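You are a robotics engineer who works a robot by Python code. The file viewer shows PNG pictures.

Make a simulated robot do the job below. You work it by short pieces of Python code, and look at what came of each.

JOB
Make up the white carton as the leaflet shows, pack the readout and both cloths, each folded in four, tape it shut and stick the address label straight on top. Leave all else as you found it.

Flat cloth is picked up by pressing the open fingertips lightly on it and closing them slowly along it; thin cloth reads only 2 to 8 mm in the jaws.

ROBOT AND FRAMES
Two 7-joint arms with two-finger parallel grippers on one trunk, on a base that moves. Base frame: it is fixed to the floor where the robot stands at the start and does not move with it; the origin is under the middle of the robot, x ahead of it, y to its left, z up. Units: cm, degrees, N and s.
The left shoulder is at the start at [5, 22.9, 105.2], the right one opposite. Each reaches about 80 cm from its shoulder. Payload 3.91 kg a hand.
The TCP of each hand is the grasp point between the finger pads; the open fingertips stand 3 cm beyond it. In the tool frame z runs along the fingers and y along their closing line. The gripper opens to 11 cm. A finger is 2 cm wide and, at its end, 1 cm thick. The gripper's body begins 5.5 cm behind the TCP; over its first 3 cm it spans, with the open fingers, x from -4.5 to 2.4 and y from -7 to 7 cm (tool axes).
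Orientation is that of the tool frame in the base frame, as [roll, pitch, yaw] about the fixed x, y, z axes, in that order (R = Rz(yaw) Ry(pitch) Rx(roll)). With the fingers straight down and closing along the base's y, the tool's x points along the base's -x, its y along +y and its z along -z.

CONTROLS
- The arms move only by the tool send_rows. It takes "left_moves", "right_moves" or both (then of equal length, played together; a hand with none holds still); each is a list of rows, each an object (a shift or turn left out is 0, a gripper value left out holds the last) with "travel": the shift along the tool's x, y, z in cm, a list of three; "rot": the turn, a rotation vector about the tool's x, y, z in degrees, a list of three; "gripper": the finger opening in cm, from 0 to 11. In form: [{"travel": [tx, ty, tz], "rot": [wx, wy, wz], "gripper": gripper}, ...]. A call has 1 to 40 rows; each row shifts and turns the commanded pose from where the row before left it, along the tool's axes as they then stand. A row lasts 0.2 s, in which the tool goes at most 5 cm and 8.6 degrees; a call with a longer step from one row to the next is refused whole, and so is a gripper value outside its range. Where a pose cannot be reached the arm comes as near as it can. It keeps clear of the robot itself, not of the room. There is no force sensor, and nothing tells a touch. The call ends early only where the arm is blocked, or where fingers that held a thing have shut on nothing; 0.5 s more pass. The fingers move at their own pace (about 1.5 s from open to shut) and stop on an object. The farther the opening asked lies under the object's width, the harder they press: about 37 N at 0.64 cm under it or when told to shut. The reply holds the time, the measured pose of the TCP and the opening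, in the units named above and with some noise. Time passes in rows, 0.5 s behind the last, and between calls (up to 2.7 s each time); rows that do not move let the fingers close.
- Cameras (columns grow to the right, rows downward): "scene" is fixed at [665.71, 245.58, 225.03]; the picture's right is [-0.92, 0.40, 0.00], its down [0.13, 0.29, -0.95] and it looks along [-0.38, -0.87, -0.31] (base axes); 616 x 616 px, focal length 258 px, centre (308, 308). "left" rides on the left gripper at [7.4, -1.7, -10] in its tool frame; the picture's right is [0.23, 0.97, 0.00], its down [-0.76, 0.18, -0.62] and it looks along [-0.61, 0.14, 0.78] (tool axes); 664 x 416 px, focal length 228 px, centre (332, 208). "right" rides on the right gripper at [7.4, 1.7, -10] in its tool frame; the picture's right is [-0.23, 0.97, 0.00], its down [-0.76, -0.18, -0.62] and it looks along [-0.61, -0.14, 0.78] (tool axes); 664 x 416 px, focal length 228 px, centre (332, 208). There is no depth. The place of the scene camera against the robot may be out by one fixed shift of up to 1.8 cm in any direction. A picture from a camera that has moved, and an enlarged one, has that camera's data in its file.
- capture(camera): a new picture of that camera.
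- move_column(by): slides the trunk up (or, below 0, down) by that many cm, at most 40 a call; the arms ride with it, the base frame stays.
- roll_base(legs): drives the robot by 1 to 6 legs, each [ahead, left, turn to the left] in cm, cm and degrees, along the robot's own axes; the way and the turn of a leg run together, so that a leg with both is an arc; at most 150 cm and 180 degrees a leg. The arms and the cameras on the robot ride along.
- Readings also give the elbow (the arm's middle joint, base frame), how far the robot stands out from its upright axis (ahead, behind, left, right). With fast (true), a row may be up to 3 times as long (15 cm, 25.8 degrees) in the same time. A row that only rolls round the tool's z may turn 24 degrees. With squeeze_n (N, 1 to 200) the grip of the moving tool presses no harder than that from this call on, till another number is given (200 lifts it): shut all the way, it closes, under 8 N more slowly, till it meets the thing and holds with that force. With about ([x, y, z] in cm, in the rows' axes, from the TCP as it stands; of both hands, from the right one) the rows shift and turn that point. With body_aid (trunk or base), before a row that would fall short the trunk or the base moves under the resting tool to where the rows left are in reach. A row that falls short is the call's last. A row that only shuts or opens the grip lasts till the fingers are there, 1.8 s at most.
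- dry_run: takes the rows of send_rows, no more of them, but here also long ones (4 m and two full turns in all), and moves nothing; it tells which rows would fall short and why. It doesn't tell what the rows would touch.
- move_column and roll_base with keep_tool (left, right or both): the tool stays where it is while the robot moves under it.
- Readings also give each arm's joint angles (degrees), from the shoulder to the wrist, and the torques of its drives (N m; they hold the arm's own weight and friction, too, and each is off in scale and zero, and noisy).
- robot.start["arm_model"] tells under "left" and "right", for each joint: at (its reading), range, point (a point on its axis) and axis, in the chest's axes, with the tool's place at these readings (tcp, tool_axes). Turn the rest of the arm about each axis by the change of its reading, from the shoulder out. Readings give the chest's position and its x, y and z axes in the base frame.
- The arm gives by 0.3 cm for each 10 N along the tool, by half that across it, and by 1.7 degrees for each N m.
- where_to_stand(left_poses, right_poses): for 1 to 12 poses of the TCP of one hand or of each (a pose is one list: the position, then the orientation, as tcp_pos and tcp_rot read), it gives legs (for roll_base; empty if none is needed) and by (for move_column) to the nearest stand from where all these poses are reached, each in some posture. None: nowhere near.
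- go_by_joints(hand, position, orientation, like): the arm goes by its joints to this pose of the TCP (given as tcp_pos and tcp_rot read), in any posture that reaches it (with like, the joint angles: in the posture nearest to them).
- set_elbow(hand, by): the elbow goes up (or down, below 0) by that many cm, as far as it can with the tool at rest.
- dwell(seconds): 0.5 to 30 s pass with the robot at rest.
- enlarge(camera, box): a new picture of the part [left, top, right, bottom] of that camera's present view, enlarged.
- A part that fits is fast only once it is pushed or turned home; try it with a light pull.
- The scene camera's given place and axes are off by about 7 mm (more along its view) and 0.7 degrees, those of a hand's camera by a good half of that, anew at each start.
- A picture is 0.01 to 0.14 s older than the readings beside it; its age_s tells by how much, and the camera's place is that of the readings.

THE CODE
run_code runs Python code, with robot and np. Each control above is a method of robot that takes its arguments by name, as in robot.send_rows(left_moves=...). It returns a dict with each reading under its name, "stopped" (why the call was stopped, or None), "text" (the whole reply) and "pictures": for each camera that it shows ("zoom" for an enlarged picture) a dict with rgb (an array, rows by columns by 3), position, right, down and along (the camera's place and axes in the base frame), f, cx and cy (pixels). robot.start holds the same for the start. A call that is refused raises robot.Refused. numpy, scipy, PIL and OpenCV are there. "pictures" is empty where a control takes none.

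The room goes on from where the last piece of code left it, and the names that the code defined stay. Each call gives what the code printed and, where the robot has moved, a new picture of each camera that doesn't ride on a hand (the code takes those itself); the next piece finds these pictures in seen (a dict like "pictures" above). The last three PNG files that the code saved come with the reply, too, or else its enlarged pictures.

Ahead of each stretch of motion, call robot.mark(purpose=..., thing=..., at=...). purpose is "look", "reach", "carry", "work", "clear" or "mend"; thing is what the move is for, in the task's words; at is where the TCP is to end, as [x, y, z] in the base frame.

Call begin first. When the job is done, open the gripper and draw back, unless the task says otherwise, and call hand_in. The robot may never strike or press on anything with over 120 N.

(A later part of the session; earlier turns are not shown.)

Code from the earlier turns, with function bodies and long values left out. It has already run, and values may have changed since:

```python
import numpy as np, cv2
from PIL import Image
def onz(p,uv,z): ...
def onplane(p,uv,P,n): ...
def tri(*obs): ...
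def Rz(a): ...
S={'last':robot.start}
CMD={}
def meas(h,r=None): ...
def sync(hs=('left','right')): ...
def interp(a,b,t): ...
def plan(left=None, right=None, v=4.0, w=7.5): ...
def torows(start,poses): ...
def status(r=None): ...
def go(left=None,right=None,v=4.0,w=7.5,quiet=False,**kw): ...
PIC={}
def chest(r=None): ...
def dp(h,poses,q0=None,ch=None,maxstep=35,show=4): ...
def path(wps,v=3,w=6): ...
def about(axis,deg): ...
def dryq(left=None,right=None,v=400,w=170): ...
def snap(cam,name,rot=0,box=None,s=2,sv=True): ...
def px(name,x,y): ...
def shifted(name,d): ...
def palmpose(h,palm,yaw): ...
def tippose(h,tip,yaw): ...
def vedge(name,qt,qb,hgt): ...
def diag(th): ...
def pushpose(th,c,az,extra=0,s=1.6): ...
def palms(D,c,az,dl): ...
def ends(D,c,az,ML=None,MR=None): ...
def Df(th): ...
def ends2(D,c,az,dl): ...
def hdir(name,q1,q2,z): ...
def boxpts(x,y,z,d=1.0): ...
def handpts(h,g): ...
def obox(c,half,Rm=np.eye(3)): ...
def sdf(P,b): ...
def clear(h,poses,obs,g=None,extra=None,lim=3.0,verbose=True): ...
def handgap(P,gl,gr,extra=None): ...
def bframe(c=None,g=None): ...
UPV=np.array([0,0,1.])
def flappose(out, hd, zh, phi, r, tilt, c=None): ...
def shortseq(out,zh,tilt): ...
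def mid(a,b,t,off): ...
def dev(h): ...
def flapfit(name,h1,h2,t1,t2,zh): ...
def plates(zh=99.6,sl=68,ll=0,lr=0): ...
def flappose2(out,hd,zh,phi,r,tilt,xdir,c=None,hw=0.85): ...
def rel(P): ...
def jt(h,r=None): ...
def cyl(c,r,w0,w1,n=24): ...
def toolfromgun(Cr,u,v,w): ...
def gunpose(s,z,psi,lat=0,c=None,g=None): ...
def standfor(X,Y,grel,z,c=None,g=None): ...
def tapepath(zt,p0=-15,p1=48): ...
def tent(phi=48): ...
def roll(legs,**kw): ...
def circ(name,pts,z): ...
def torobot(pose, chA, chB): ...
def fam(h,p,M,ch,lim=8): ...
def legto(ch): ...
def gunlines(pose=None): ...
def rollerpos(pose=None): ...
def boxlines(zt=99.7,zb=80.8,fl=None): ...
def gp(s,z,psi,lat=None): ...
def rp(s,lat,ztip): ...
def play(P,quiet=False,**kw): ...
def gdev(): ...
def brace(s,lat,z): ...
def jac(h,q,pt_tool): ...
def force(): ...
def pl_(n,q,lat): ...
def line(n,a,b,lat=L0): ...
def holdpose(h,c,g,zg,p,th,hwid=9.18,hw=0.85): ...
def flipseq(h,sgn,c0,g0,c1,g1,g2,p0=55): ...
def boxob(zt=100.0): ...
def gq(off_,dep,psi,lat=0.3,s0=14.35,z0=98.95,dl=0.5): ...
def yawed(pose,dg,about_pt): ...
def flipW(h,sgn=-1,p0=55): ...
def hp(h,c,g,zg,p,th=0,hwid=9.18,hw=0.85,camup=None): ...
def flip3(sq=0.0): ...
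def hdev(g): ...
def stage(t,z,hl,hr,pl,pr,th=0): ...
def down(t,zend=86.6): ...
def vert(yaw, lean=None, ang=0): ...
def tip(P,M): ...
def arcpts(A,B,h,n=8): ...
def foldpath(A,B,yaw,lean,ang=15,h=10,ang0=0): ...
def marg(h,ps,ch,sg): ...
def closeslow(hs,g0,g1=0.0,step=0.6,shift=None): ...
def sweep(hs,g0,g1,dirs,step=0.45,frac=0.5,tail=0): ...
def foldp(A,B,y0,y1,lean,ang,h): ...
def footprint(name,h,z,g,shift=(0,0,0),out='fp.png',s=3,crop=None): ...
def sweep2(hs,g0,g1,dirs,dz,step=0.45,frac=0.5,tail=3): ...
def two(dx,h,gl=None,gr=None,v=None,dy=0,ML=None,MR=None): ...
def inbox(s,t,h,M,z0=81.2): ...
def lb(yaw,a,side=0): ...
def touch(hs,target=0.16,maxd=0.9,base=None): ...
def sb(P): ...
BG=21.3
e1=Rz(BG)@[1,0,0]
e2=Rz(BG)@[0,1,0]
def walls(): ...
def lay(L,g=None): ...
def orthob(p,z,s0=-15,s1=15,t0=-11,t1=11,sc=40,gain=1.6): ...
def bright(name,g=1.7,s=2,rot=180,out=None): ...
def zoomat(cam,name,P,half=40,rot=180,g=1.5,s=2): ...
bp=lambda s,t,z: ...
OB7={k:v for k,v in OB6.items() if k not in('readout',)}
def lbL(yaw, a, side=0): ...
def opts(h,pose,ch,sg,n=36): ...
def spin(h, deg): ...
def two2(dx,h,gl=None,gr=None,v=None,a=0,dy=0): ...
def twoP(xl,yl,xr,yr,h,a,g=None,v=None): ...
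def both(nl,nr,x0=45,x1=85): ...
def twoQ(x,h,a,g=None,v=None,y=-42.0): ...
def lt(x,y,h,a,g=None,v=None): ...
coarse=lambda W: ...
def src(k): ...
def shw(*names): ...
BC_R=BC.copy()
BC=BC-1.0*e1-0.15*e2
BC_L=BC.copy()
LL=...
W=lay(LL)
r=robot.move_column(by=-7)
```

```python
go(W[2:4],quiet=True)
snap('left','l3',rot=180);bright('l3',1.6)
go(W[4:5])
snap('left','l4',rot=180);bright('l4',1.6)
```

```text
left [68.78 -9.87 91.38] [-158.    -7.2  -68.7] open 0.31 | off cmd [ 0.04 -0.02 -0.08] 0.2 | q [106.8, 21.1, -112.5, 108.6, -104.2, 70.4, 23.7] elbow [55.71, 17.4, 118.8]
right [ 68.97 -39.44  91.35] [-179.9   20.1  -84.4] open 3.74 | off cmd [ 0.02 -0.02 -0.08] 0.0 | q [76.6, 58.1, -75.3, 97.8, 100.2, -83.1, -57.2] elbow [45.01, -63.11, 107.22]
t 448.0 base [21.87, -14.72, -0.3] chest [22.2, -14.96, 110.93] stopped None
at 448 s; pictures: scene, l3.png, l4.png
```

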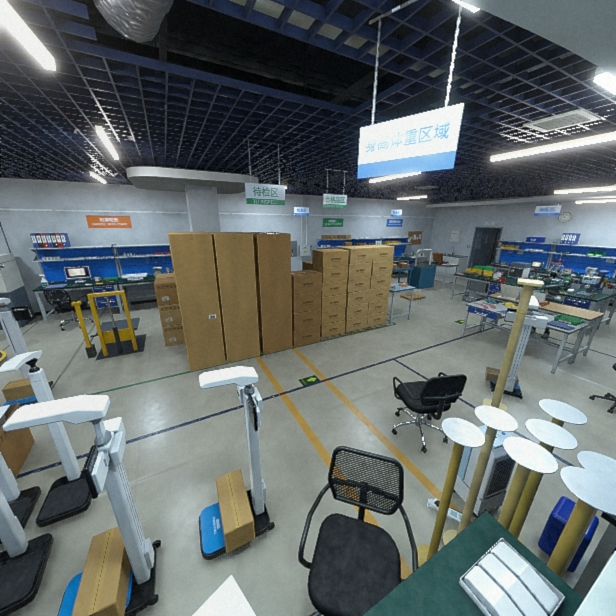

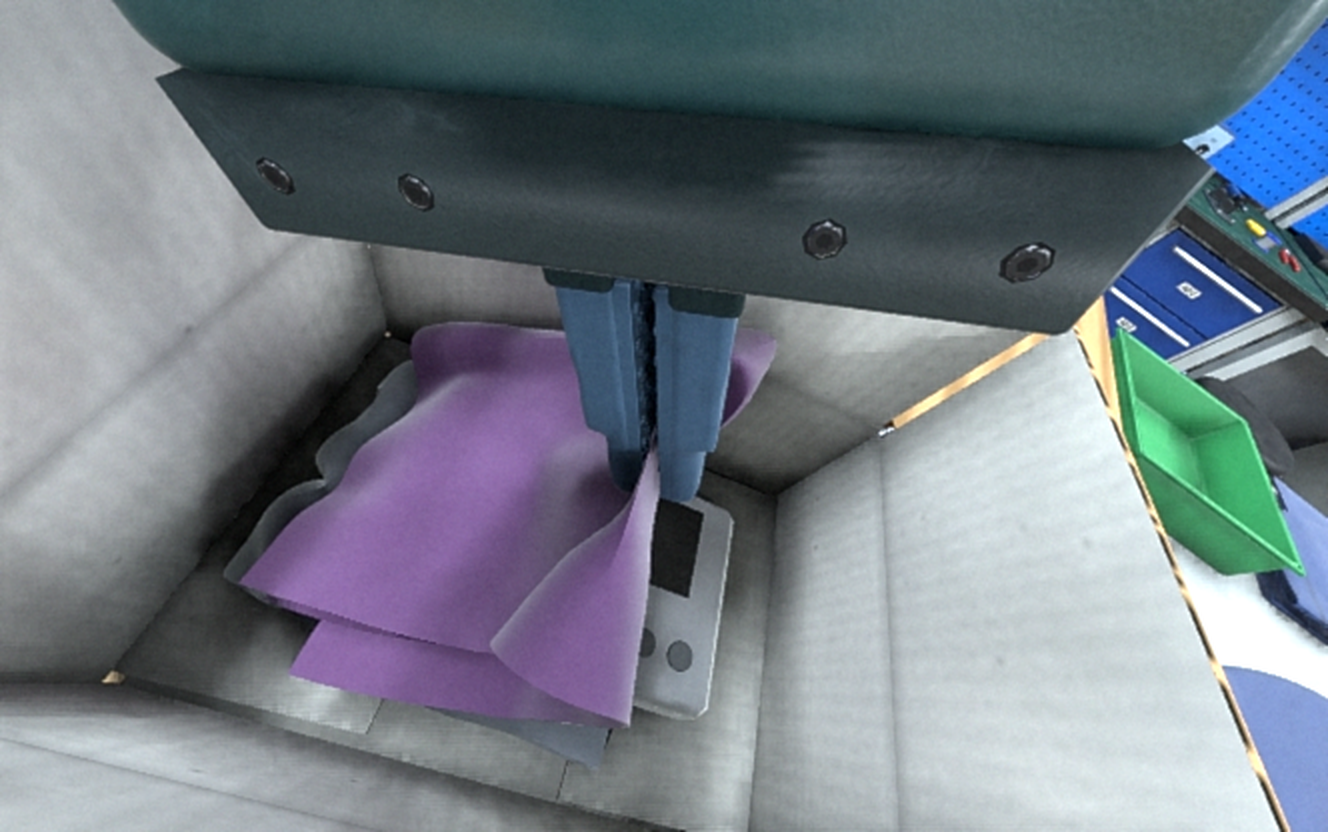

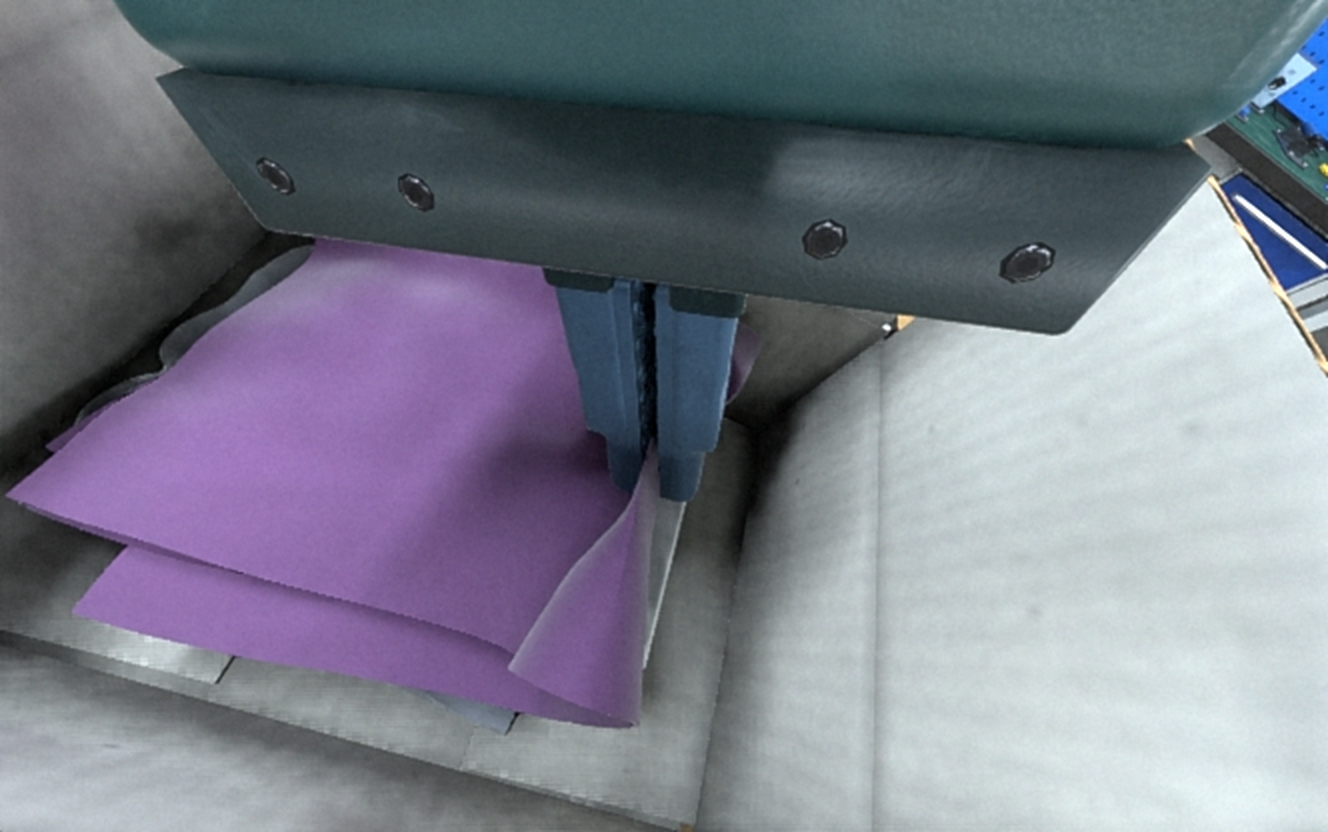

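```python
print('floor edge',[sb(onz(*px('l4',*q),80.9)) for q in((0,632),(690,826),(750,428))])
for z in (84,84.5,85,85.5): print(z,[sb(onz(*px('l4',*q),z)) for q in((6,496),(73,611),(48,447))])
print('tri top corner',*[ (sb(x[0]),x[1]) for x in [tri(px('l3',240,584),px('l4',6,496)),tri(px('l3',291,673),px('l4',73,611))]])
p,M=meas('left');print('cam',sb(PIC['l4']['position']),'tip',sb(p+3*M[:,2]))
Image.fromarray(orthob(PIC['l3'],85,gain=1.7)).save('o3.png');Image.fromarray(orthob(PIC['l4'],85,gain=1.7)).save('o4.png')
```

```text
floor edge [array([-9.79, -8.93, 80.9 ]), array([12.99, -9.13, 80.9 ]), array([12.19,  8.4 , 80.9 ])]
84 [array([-10.13,  -5.56,  84.  ]), array([-6.86, -7.57, 84.  ]), array([-10.34,  -4.09,  84.  ])]
84.5 [array([-9.75, -5.55, 84.5 ]), array([-6.58, -7.51, 84.5 ]), array([-9.95, -4.12, 84.5 ])]
85 [array([-9.37, -5.54, 85.  ]), array([-6.29, -7.44, 85.  ]), array([-9.57, -4.16, 85.  ])]
85.5 [array([-8.99, -5.53, 85.5 ]), array([-6.  , -7.38, 85.5 ]), array([-9.18, -4.19, 85.5 ])]
tri top corner (array([-9.68, -5.45, 84.63]), [0.1, 0.1]) (array([-6.73, -7.45, 84.27]), [0.09, 0.09])
cam [  3.18  -5.28 101.47] tip [ 6.03  0.56 88.62]
at 448 s; pictures: o3.png, o4.png
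```

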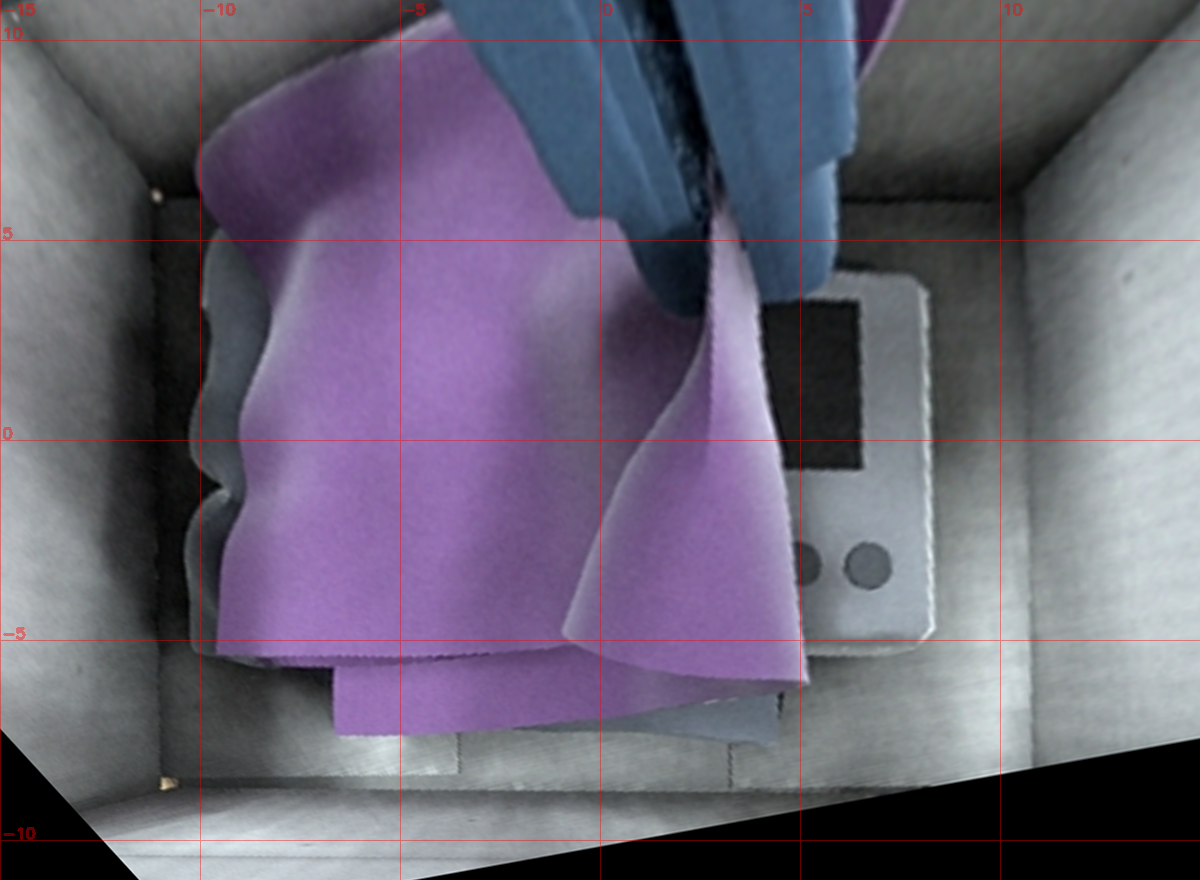

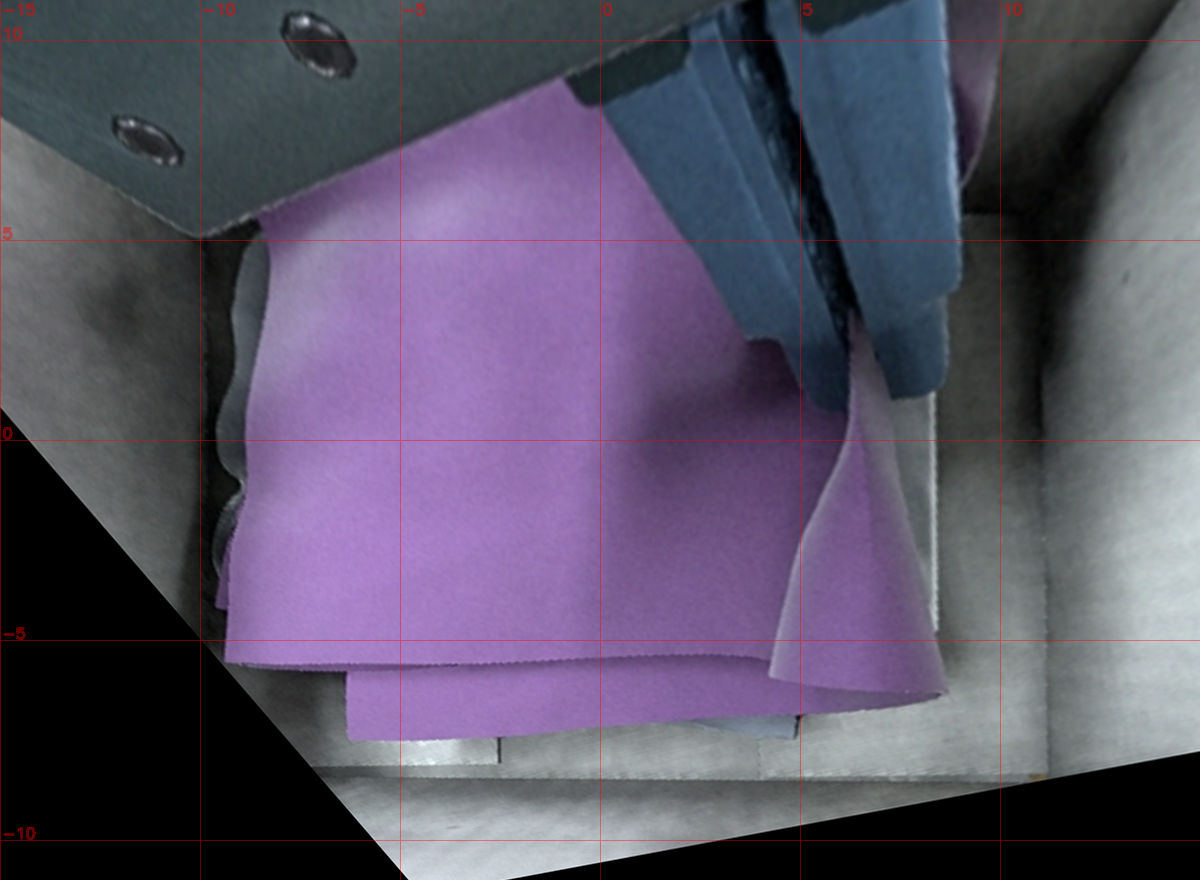

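```python
W2=lay([(8.3,.6,5.8,23,7,1.0)])
W3=lay([(9.0,.6,5.8,26,7,0.25)],g=2.6)+lay([(10.0,.6,6.8,29,7,0.7),(10.0,.6,9.5,29,6,1.3),(8.5,.6,15,24,3,2.5)])
clear('left',[q+(2.6,) for q in path([CMD['left']]+[w[:2] for w in W2+W3],0.5,2)],OB7)
dryq(coarse(W2+W3))
go(W2,quiet=True);print(dev('left'))
robot.mark(purpose='clear',thing='folded purple cloth',at=[float(x) for x in W3[-1][0]])
go(W3)
snap('left','l5',rot=180);bright('l5',1.6)
Image.fromarray(orthob(PIC['l5'],85,gain=1.7)).save('o5.png')
```

```text
left clearance {('body', 'wl'): (2.2, 8), ('cam', 'wr'): (0.4, 12), ('body', 'far'): (0.8, 11), ('finger', 'far'): (0.8, 11)} of 30
DRY: every row is in reach
[ 0.06  0.03 -0.14]
left [71.03 -9.11 98.86] [-155.9   -3.1  -68.7] open 2.6 | off cmd [-0.02  0.05 -0.08] 0.1 | q [114.1, 20.2, -108.4, 102.5, -94.3, 78.0, 13.7] elbow [54.62, 16.89, 122.48]
right [ 68.97 -39.44  91.34] [-179.9   20.1  -84.4] open 3.74 | off cmd [ 0.02 -0.02 -0.09] 0.0 | q [76.6, 58.1, -75.3, 97.8, 100.3, -83.1, -57.2] elbow [45.01, -63.11, 107.22]
t 451.8 base [21.87, -14.72, -0.3] chest [22.21, -14.96, 110.9] stopped None
at 452 s; pictures: scene, l5.png, o5.png
```

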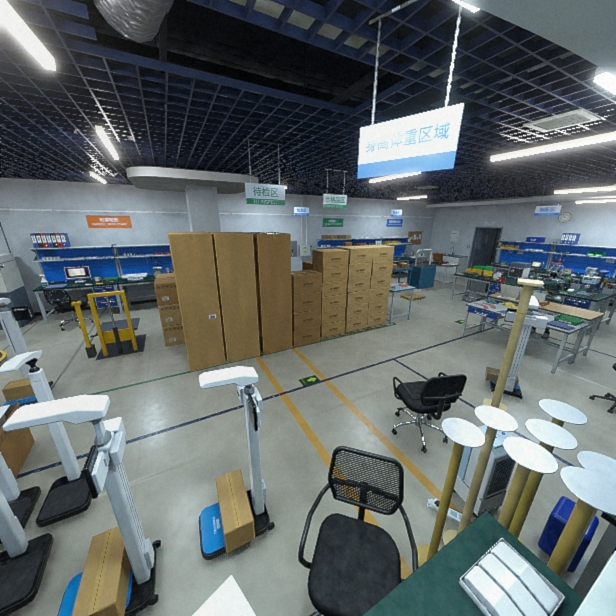

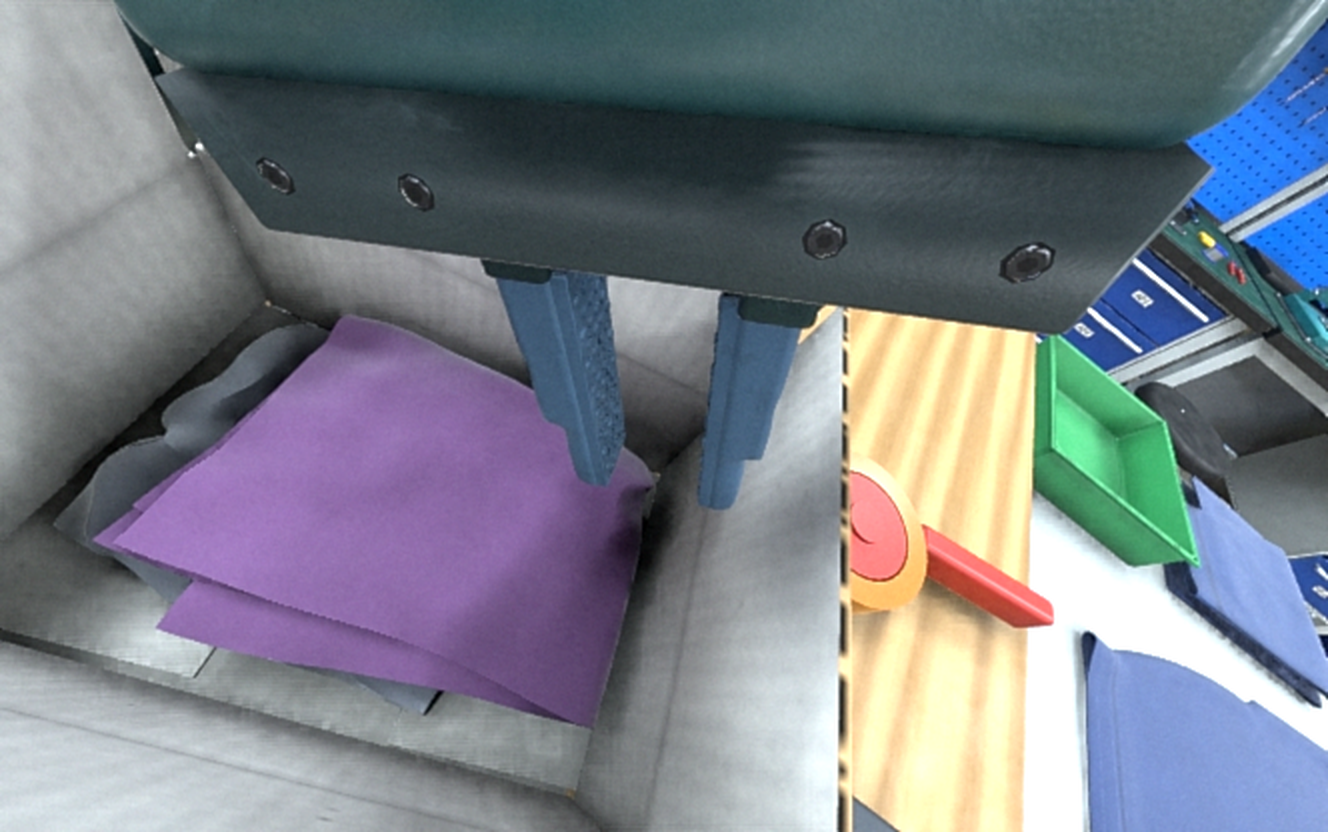

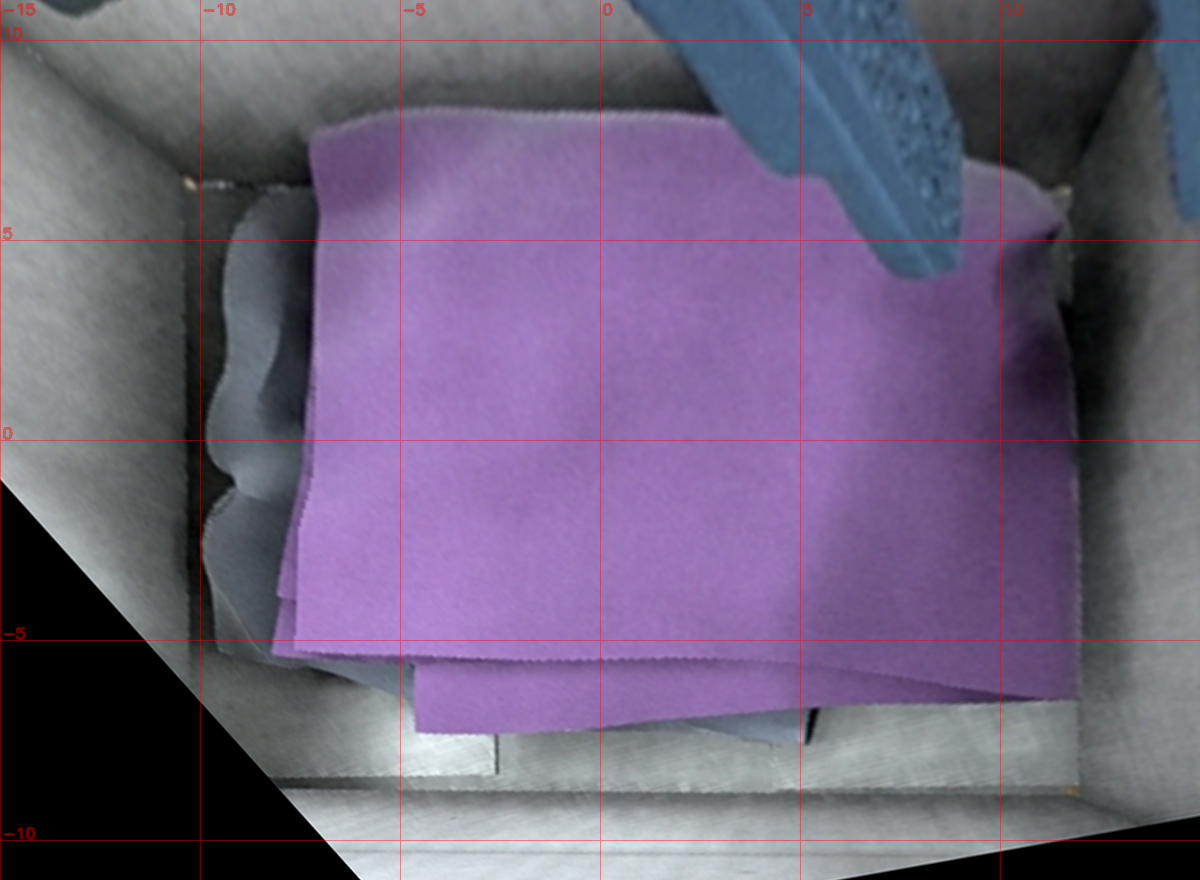

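```python
ch0=np.array([19.08,-13.96,105.2])
print('guard low left',tri(px('R8',280,500),px('R11',308,497),px('R9',218,458),px('R14',198,396))[0]-ch0)
print('guard front',tri(px('R8',374,402),px('R11',396,405),px('R9',333,352))[0]-ch0)
for nm,q in(('L8',(1120,290)),('L12',(1072,275)),('L6',(976,300)),('R8',(272,545))):
    try: print('chest front',onplane(*px(nm,*q),ch0,[0,1,0])-ch0)
    except Exception as ex: print(ex)
print({k:v for k,v in S['last'].items() if 'stand' in k or 'out' in k})
print(list(S['last'].keys()))
preL=flappose(e1,15.0,90.2,0,7,3,BC_L);preR=flappose(-e1,14.8,90.5,0,7,3,BC_R)
print(preL[0],preR[0],preR[0]+preR[1]@[10.4,2,-11])
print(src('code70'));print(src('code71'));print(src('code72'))
```

```text
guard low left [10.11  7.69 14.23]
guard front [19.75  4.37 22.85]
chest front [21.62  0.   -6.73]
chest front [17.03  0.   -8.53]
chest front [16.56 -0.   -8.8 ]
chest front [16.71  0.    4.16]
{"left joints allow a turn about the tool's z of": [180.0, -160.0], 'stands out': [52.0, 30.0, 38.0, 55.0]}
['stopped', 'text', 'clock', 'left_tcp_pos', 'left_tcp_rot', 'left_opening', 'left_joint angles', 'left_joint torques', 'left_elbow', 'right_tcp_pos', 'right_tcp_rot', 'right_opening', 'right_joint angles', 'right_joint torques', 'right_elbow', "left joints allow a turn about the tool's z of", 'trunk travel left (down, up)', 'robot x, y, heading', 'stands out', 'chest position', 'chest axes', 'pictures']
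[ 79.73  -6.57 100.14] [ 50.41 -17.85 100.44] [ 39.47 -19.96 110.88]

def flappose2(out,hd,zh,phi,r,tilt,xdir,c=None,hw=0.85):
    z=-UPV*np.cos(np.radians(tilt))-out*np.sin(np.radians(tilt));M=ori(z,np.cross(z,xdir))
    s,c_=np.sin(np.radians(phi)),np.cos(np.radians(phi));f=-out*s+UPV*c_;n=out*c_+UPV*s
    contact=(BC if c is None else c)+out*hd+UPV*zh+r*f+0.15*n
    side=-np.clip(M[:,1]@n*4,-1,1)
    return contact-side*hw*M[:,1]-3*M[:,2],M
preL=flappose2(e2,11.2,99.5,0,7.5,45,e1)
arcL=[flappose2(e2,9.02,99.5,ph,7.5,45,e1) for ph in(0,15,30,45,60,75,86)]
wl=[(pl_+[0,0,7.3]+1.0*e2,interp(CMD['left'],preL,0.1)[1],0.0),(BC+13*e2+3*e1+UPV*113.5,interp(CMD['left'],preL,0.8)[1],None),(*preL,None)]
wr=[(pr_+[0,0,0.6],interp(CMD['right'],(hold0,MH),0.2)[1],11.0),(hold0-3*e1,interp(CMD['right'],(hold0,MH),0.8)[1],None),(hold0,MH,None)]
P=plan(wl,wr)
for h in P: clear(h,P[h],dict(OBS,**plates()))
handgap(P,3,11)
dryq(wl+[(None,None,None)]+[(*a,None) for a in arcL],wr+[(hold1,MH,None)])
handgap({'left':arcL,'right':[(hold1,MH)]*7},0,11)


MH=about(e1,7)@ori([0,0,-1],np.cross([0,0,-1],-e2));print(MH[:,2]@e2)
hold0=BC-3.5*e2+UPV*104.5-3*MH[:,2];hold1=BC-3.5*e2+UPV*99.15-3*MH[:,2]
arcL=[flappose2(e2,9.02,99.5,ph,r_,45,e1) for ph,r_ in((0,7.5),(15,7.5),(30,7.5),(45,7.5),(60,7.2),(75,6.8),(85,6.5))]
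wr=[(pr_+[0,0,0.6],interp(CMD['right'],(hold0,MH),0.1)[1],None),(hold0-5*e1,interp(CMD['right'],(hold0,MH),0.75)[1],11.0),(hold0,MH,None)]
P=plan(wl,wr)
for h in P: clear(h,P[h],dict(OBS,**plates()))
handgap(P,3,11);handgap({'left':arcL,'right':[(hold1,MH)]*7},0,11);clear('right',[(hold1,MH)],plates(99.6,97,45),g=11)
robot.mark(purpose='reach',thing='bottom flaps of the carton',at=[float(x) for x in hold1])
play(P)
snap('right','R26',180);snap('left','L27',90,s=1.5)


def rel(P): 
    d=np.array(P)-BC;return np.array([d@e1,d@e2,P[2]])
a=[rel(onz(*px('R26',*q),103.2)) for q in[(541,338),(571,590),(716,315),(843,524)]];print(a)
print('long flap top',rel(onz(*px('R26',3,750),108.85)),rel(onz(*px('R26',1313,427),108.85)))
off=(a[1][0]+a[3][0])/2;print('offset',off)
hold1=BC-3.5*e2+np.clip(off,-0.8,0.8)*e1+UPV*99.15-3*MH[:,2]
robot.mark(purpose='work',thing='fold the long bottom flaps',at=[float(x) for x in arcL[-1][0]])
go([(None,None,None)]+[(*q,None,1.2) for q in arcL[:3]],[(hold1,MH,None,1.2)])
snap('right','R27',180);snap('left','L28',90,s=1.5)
at 452 s; pictures: none, as the robot has not moved
```

```python
def fR(ph,r,hd=12.9,tilt=8): return flappose2(-e1,hd,90.55,ph,r,tilt,-e2,BC_R+1.8*e2)
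def fL(ph,r,hd=12.95): return flappose(e1,hd,90.25,ph,r,3,BC_L)
preL=fL(0,7,14.8);preR=fR(0,7,14.8)
prof=((0,7),(20,7),(40,7),(60,7),(78,7.2),(100,5.6),(112,5.7),(120,5.8))
arcL=[fL(*q) for q in prof];arcR=[fR(*q) for q in prof]
def mid(a,b,t,P): return np.array(P,float),interp(a,b,t)[1]
L0,R0=CMD['left'],CMD['right']
wl=[(*mid(L0,preL,0.12,bp(8.3,0.3,105.5)),6.0),(*mid(L0,preL,0.6,bp(13,0,106.5)),None),(*mid(L0,preL,0.95,bp(16.3,0,105)),None),(*preL,None)]
wr=[(*mid(R0,preR,0.3,bp(-10,-23,98)),0.0),(*mid(R0,preR,0.8,bp(-15.5,-10,104.5)),None),(*mid(R0,preR,1,bp(-15.5,-1,103.5)),None),(*preR,None)]
def topplates(sl=0,ll=0,lr=0,zh=90.4,c=None,body=True):
    c=BC if c is None else c
    o={'body':obox([c[0],c[1],(zh+80.6)/2],[13.1,9.2,(zh-80.6)/2],Rz(BG))} if body else {}
    for nm,out,hd,half,phi in(('sF',e1,12.9,8.6,sl),('sN',-e1,12.9,8.6,sl),('lL',e2,9.02,12.8,ll),('lR',-e2,9.02,12.8,lr)):
        if phi is None: continue
        s,c_=np.sin(np.radians(phi)),np.cos(np.radians(phi));f=-out*s+UPV*c_;n=out*c_+UPV*s
        o[nm]=obox(c+out*hd+UPV*zh+f*4.55,[4.55,half,0.15],np.stack([f,np.cross(n,f),n],1))
    return o
ROOM={k:v for k,v in OB7.items() if k not in('near','far','wl','wr')};print(list(ROOM))
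c0,C0=chest();ROOM['chest']=obox(c0+[5,0,0],[12,16,14],C0)
P=plan(wl,wr)
clear('left',P['left'],dict(ROOM,**topplates()),g=2.6);clear('right',P['right'],dict(ROOM,**topplates(c=BC_R)),g=3.7)
handgap(P,6,3)
clear('left',arcL,dict(ROOM,**topplates(None,body=False)),g=6);clear('right',arcR,dict(ROOM,**topplates(None,c=BC_R,body=False)),g=0);handgap({'left':arcL,'right':arcR},6,0)
dryq(wl+[(*a,None) for a in arcL],wr+[(*a,None) for a in arcR])
dp('right',path([R0]+[w[:2] for w in wr]+arcR),S['last']['right_joint angles'],show=5);dp('left',path([L0]+[w[:2] for w in wl]+arcL),S['last']['left_joint angles'],show=5);
```

```text
['table', 'labelblock', 'leaflet', 'gun']
left clearance {('finger', 'sF'): (0.5, 0)} of 16
right clearance {('finger', 'sN'): (1.8, 15), ('finger', 'lR'): (2.7, 7), ('body', 'chest'): (1.1, 15)} of 16
hand to hand (12.7, 7)
left clearance {('body', 'lL'): (1.9, 7), ('body', 'lR'): (1.9, 7)} of 8
right clearance {('body', 'chest'): (2.9, 0), ('body', 'lL'): (2.6, 7), ('cam', 'lR'): (0.3, 7)} of 8
hand to hand (2.2, 5)
DRY: every row is in reach
right way found, least margin 13
   0 [ 69. -39.  91.] [ 79.  58. -79.  98. 102. -82. -57.] [ 45. -63. 108.] 33
   5 [ 60. -34. 100.] [ 87.  58. -71. 121. 101. -94. -38.] [ 45. -63. 111.] 21
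   10 [ 53. -25. 104.] [  97.   39.  -69.  131.  105. -100.  -14.] [ 52. -56. 115.] 13
   15 [ 50. -16. 100.] [106.  19. -85. 129. 100. -89.  -0.] [ 56. -46. 119.] 15
   20 [ 59. -13.  95.] [ 95.  15. -89. 111.  87. -89. -15.] [ 58. -44. 113.] 26
   23 [ 58. -13.  91.] [ 89.  15. -92. 113.  81. -87. -13.] [ 58. -44. 110.] 28
left way found, least margin 20
   0 [71. -9. 99.] [ 113.   21. -107.  102.  -95.   80.   13.] [ 55.  17. 122.] 35
   5 [ 73.  -9. 106.] [ 118.   17. -103.   87.  -82.   88.   21.] [ 54.  15. 124.] 27
   10 [ 76.  -8. 106.] [ 116.   13. -104.   71.  -75.   93.   36.] [ 55.  13. 124.] 22
   15 [ 79.  -7. 106.] [ 113.   10. -106.   57.  -67.   94.   51.] [ 56.  12. 122.] 21
   20 [ 78.  -7. 100.] [ 109.   13. -109.   62.  -64.   88.   67.] [ 56.  13. 120.] 27
   25 [ 71. -10.  92.] [ 104.   17. -109.   85.  -71.   77.   84.] [ 57.  15. 118.] 38
   27 [ 71. -10.  91.] [ 102.   17. -110.   84.  -73.   76.   83.] [ 57.  15. 117.] 37
at 452 s; pictures: scene
```

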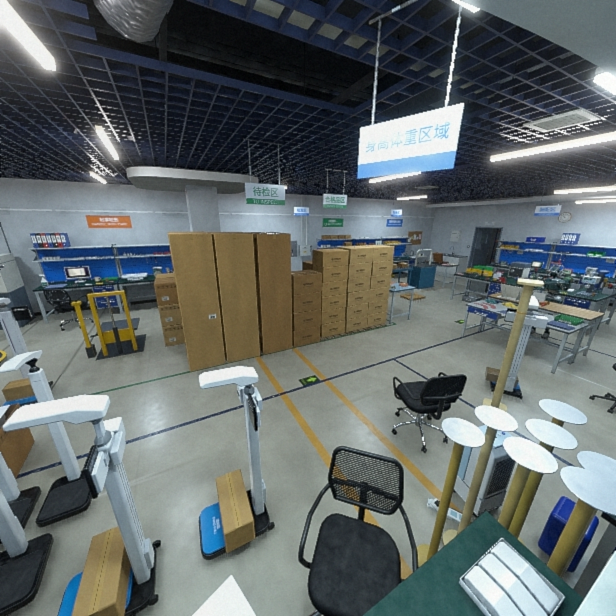

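```python
def fR(ph,r,hd=12.9):
    p,M=flappose2(-e1,hd,90.55,ph,r,min(10,ph/8),-e2,BC_R+2.0*e2)
    t_=p+3*M[:,2];M=about(e1,-3)@M;return t_-3*M[:,2],M
preR=fR(0,7,14.5);arcR=[fR(*q) for q in prof];print(sb(preR[0]),preR[1][:,2]@e2)
wl=[(*mid(L0,preL,0.12,bp(8.3,0.3,105.5)),None),(*mid(L0,preL,0.6,bp(13,0,106.5)),6.0),(*mid(L0,preL,0.95,bp(16.3,0,105)),None),(*preL,None)]
wr=[(*mid(R0,preR,0.3,bp(-10.5,-23,98.5)),0.0),(*mid(R0,preR,0.8,bp(-15,-11,104.5)),None),(*mid(R0,preR,1,bp(-14.6,-1,103.5)),None),(*preR,None)]
P=plan(wl,wr)
clear('left',P['left'],dict(ROOM,**topplates()),g=2.6);clear('right',P['right'],dict(ROOM,**topplates(c=BC_R)),g=3.7)
clear('right',arcR,dict(ROOM,**topplates(None,c=BC_R,body=False)),g=0);handgap({'left':arcL,'right':arcR},6,0)
r=robot.dry_run(**{h+'_moves':torows(CMD[h],P[h]) for h in P});print(r['text'])
if 'every row' in r['text']:
    robot.mark(purpose='reach',thing='short top flaps of the carton',at=[float(x) for x in preR[0]])
    play(P)
    snap('left','l6',rot=180);bright('l6',1.3);snap('right','r6',rot=180);bright('r6',1.3)
```

```text
[-14.5    2.31 100.55] -0.052335956242943835
left clearance {('finger', 'sF'): (1.8, 0)} of 16
right clearance {('finger', 'sN'): (1.2, 15), ('finger', 'lR'): (2.7, 10), ('body', 'chest'): (2.7, 15)} of 16
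right clearance {('body', 'lL'): (1.8, 7), ('cam', 'lR'): (1.1, 7)} of 8
hand to hand (2.5, 4)
every row is in reach
left [ 79.55  -6.65 100.08] [179.9   3.   21.3] open 6.01 | off cmd [ 0.01 -0.   -0.11] 0.1 | q [106.2, 11.7, -105.9, 56.0, -67.1, 90.1, 63.1] elbow [56.91, 12.38, 119.01]
right [ 50.21 -15.59 100.45] [179.9  -3.  -68.8] open 0.0 | off cmd [ 0.02  0.03 -0.1 ] 0.1 | q [101.4, 14.7, -82.3, 121.0, 104.8, -96.2, -3.6] elbow [57.07, -43.7, 117.19]
t 455.4 base [21.87, -14.72, -0.3] chest [22.2, -14.98, 110.9] stopped None
at 455 s; pictures: scene, l6.png, r6.png
```

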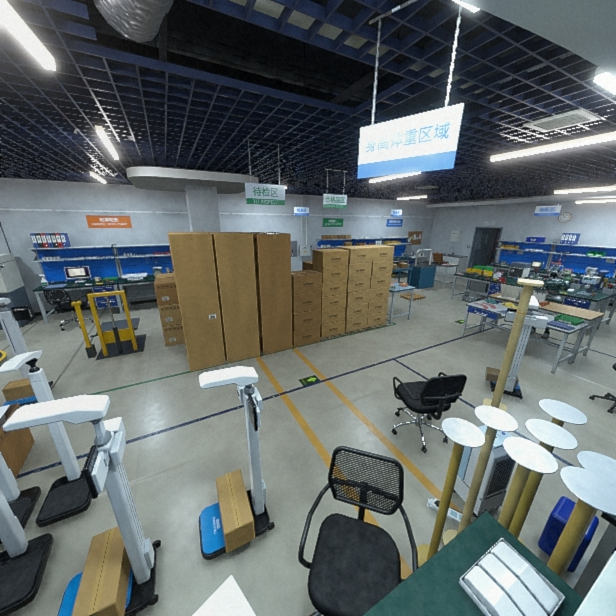

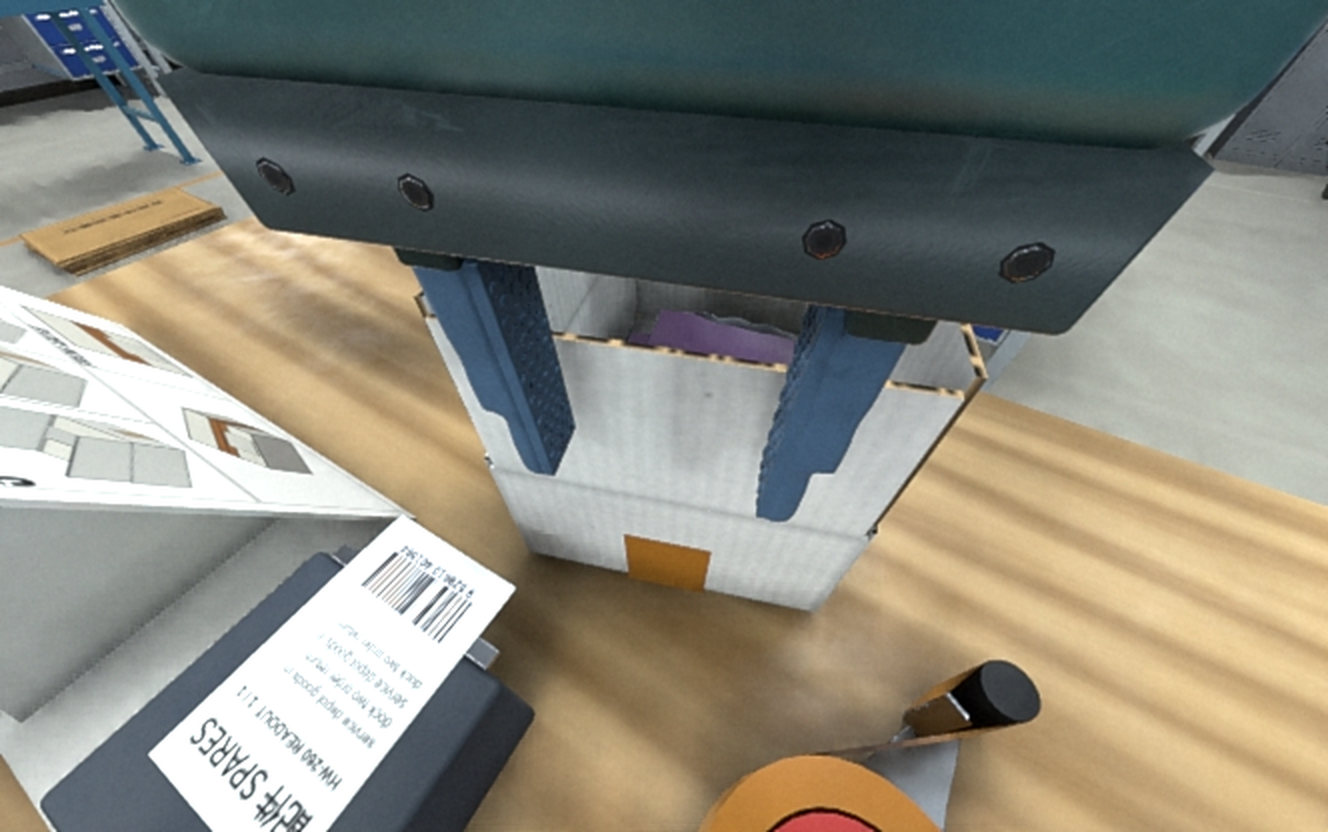

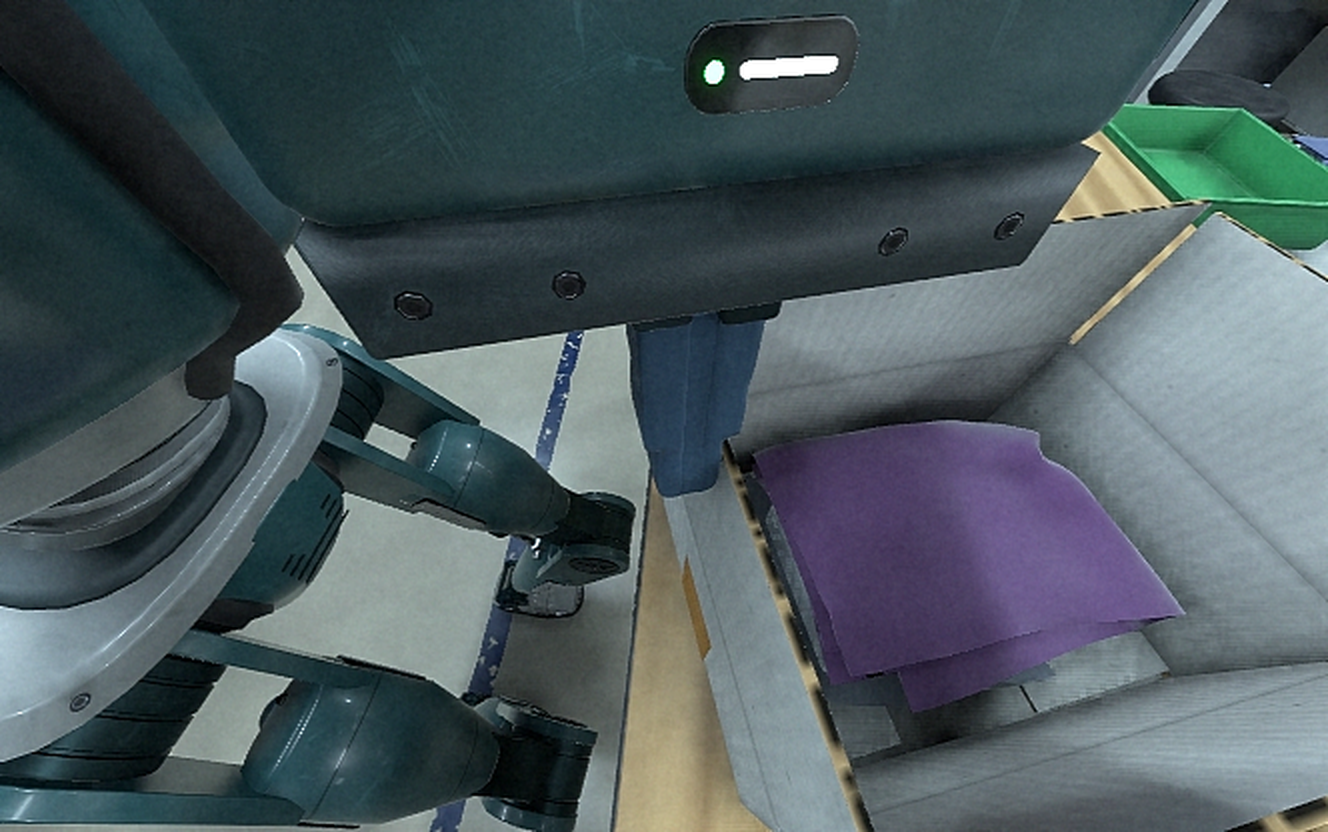

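```python
print('L far flap top',[sb(onz(*px('l6',*q),99.3)) for q in((427,316),(560,336),(963,396))],'hinge',[sb(onz(*px('l6',*q),90.25)) for q in((491,464),(870,535))],'bottom',[sb(onz(*px('l6',*q),80.4)) for q in((531,551),(813,611))])
print('tail',[sb(onplane(*px('l6',*q),bp(13.1,0,0),e1)) for q in((625,535),(711,552))])
sbR=lambda P: np.array([(P-BC_R)@e1,(P-BC_R)@e2,P[2]]).round(2)
print('R near flap top',[sbR(onz(*px('r6',*q),99.6)) for q in((728,443),(868,828))],'far-left',sbR(onz(*px('r6',1208,203),99.6)),sbR(onz(*px('r6',1073,343),90.55)),'floor',sbR(onz(*px('r6',1170,673),81.2)))
print('cloth',[ (sb(x[0]),x[1]) for x in [tri(px('l5',592,726),px('r6',1186,614)),tri(px('l5',157,627),px('r6',912,712))]])
print('label',[onz(*px('l6',*q),87.6).round(2) for q in((403,516),(515,588),(150,755))])
zoomat('left','lab',[86,-16,87.7],half=90,g=1.0)
```

```text
L far flap top [array([13.08, -8.97, 99.3 ]), array([13.08, -4.11, 99.3 ]), array([13.03,  8.37, 99.3 ])] hinge [array([12.99, -9.37, 90.25]), array([12.8 ,  8.77, 90.25])] bottom [array([13.04, -9.48, 80.4 ]), array([12.85,  8.71, 80.4 ])]
tail [array([13.1 , -2.7 , 85.79]), array([13.1 ,  2.05, 85.93])]
R near flap top [array([-14.21,   1.42,  99.6 ]), array([-14.25,  -7.42,  99.6 ])] far-left [12.73  9.45 99.6 ] [12.58  9.01 90.55] floor [12.06 -8.8  81.2 ]
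cloth [(array([11.66, -6.2 , 85.8 ]), [0.17, 0.17]), (array([-4.57, -6.98, 85.06]), [0.28, 0.28])]
label [array([ 84.  , -19.81,  87.6 ]), array([ 83.4 , -12.24,  87.6 ]), array([ 95.46, -18.95,  87.6 ])]
at 455 s; pictures: lab.png
```

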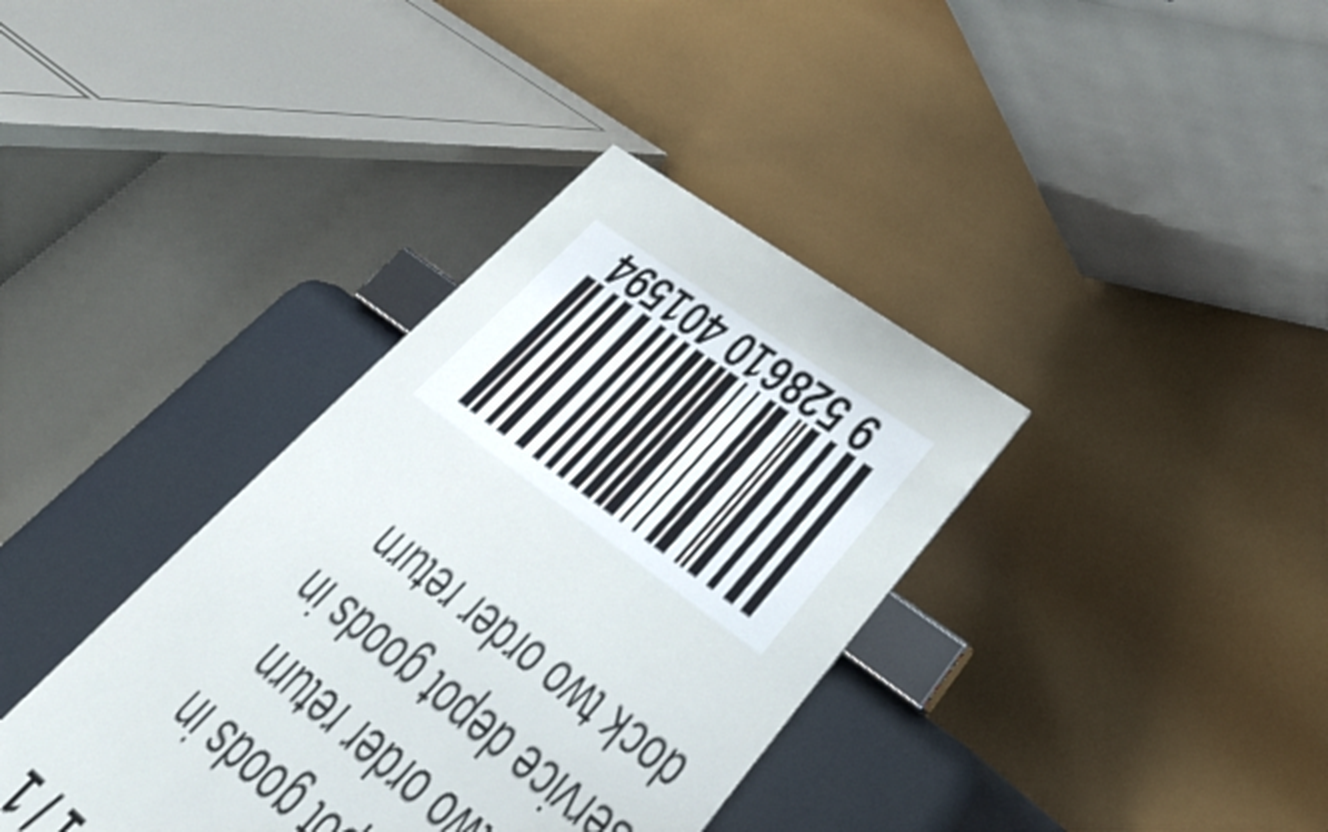

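```python
BC_R=BC_R-0.65*e1+0.05*e2;BC_L=BC_L-0.15*e2;BC=BC_L.copy()
prof=((0,7),(20,7),(40,7),(60,7),(78,7.2),(100,5.6),(112,5.7))
arcL=[fL(*q) for q in prof];arcR=[fR(*q) for q in prof]
robot.mark(purpose='work',thing='fold the short top flaps',at=[float(x) for x in arcR[-1][0]])
go([(*a,None,1.2) for a in arcL],[(*a,None,1.2) for a in arcR])
snap('left','l7',rot=180);bright('l7',1.3);snap('right','r7',rot=180);bright('r7',1.5)
```

```text
left [ 70.88 -10.17  91.37] [-180.     2.8   21.3] open 6.01 | off cmd [-0.02  0.01  0.07] 0.2 | q [103.7, 16.8, -110.7, 84.0, -71.9, 75.6, 83.2] elbow [56.72, 15.21, 117.42]
right [ 57.41 -12.81  91.77] [-169.7   -2.9  -68.8] open 0.0 | off cmd [ 0.15 -0.    0.12] 0.3 | q [94.0, 13.0, -94.6, 114.5, 81.3, -86.2, -9.3] elbow [57.8, -42.9, 112.91]
t 459.4 base [21.86, -14.72, -0.3] chest [22.17, -14.96, 110.96] stopped None
at 459 s; pictures: scene, l7.png, r7.png
```

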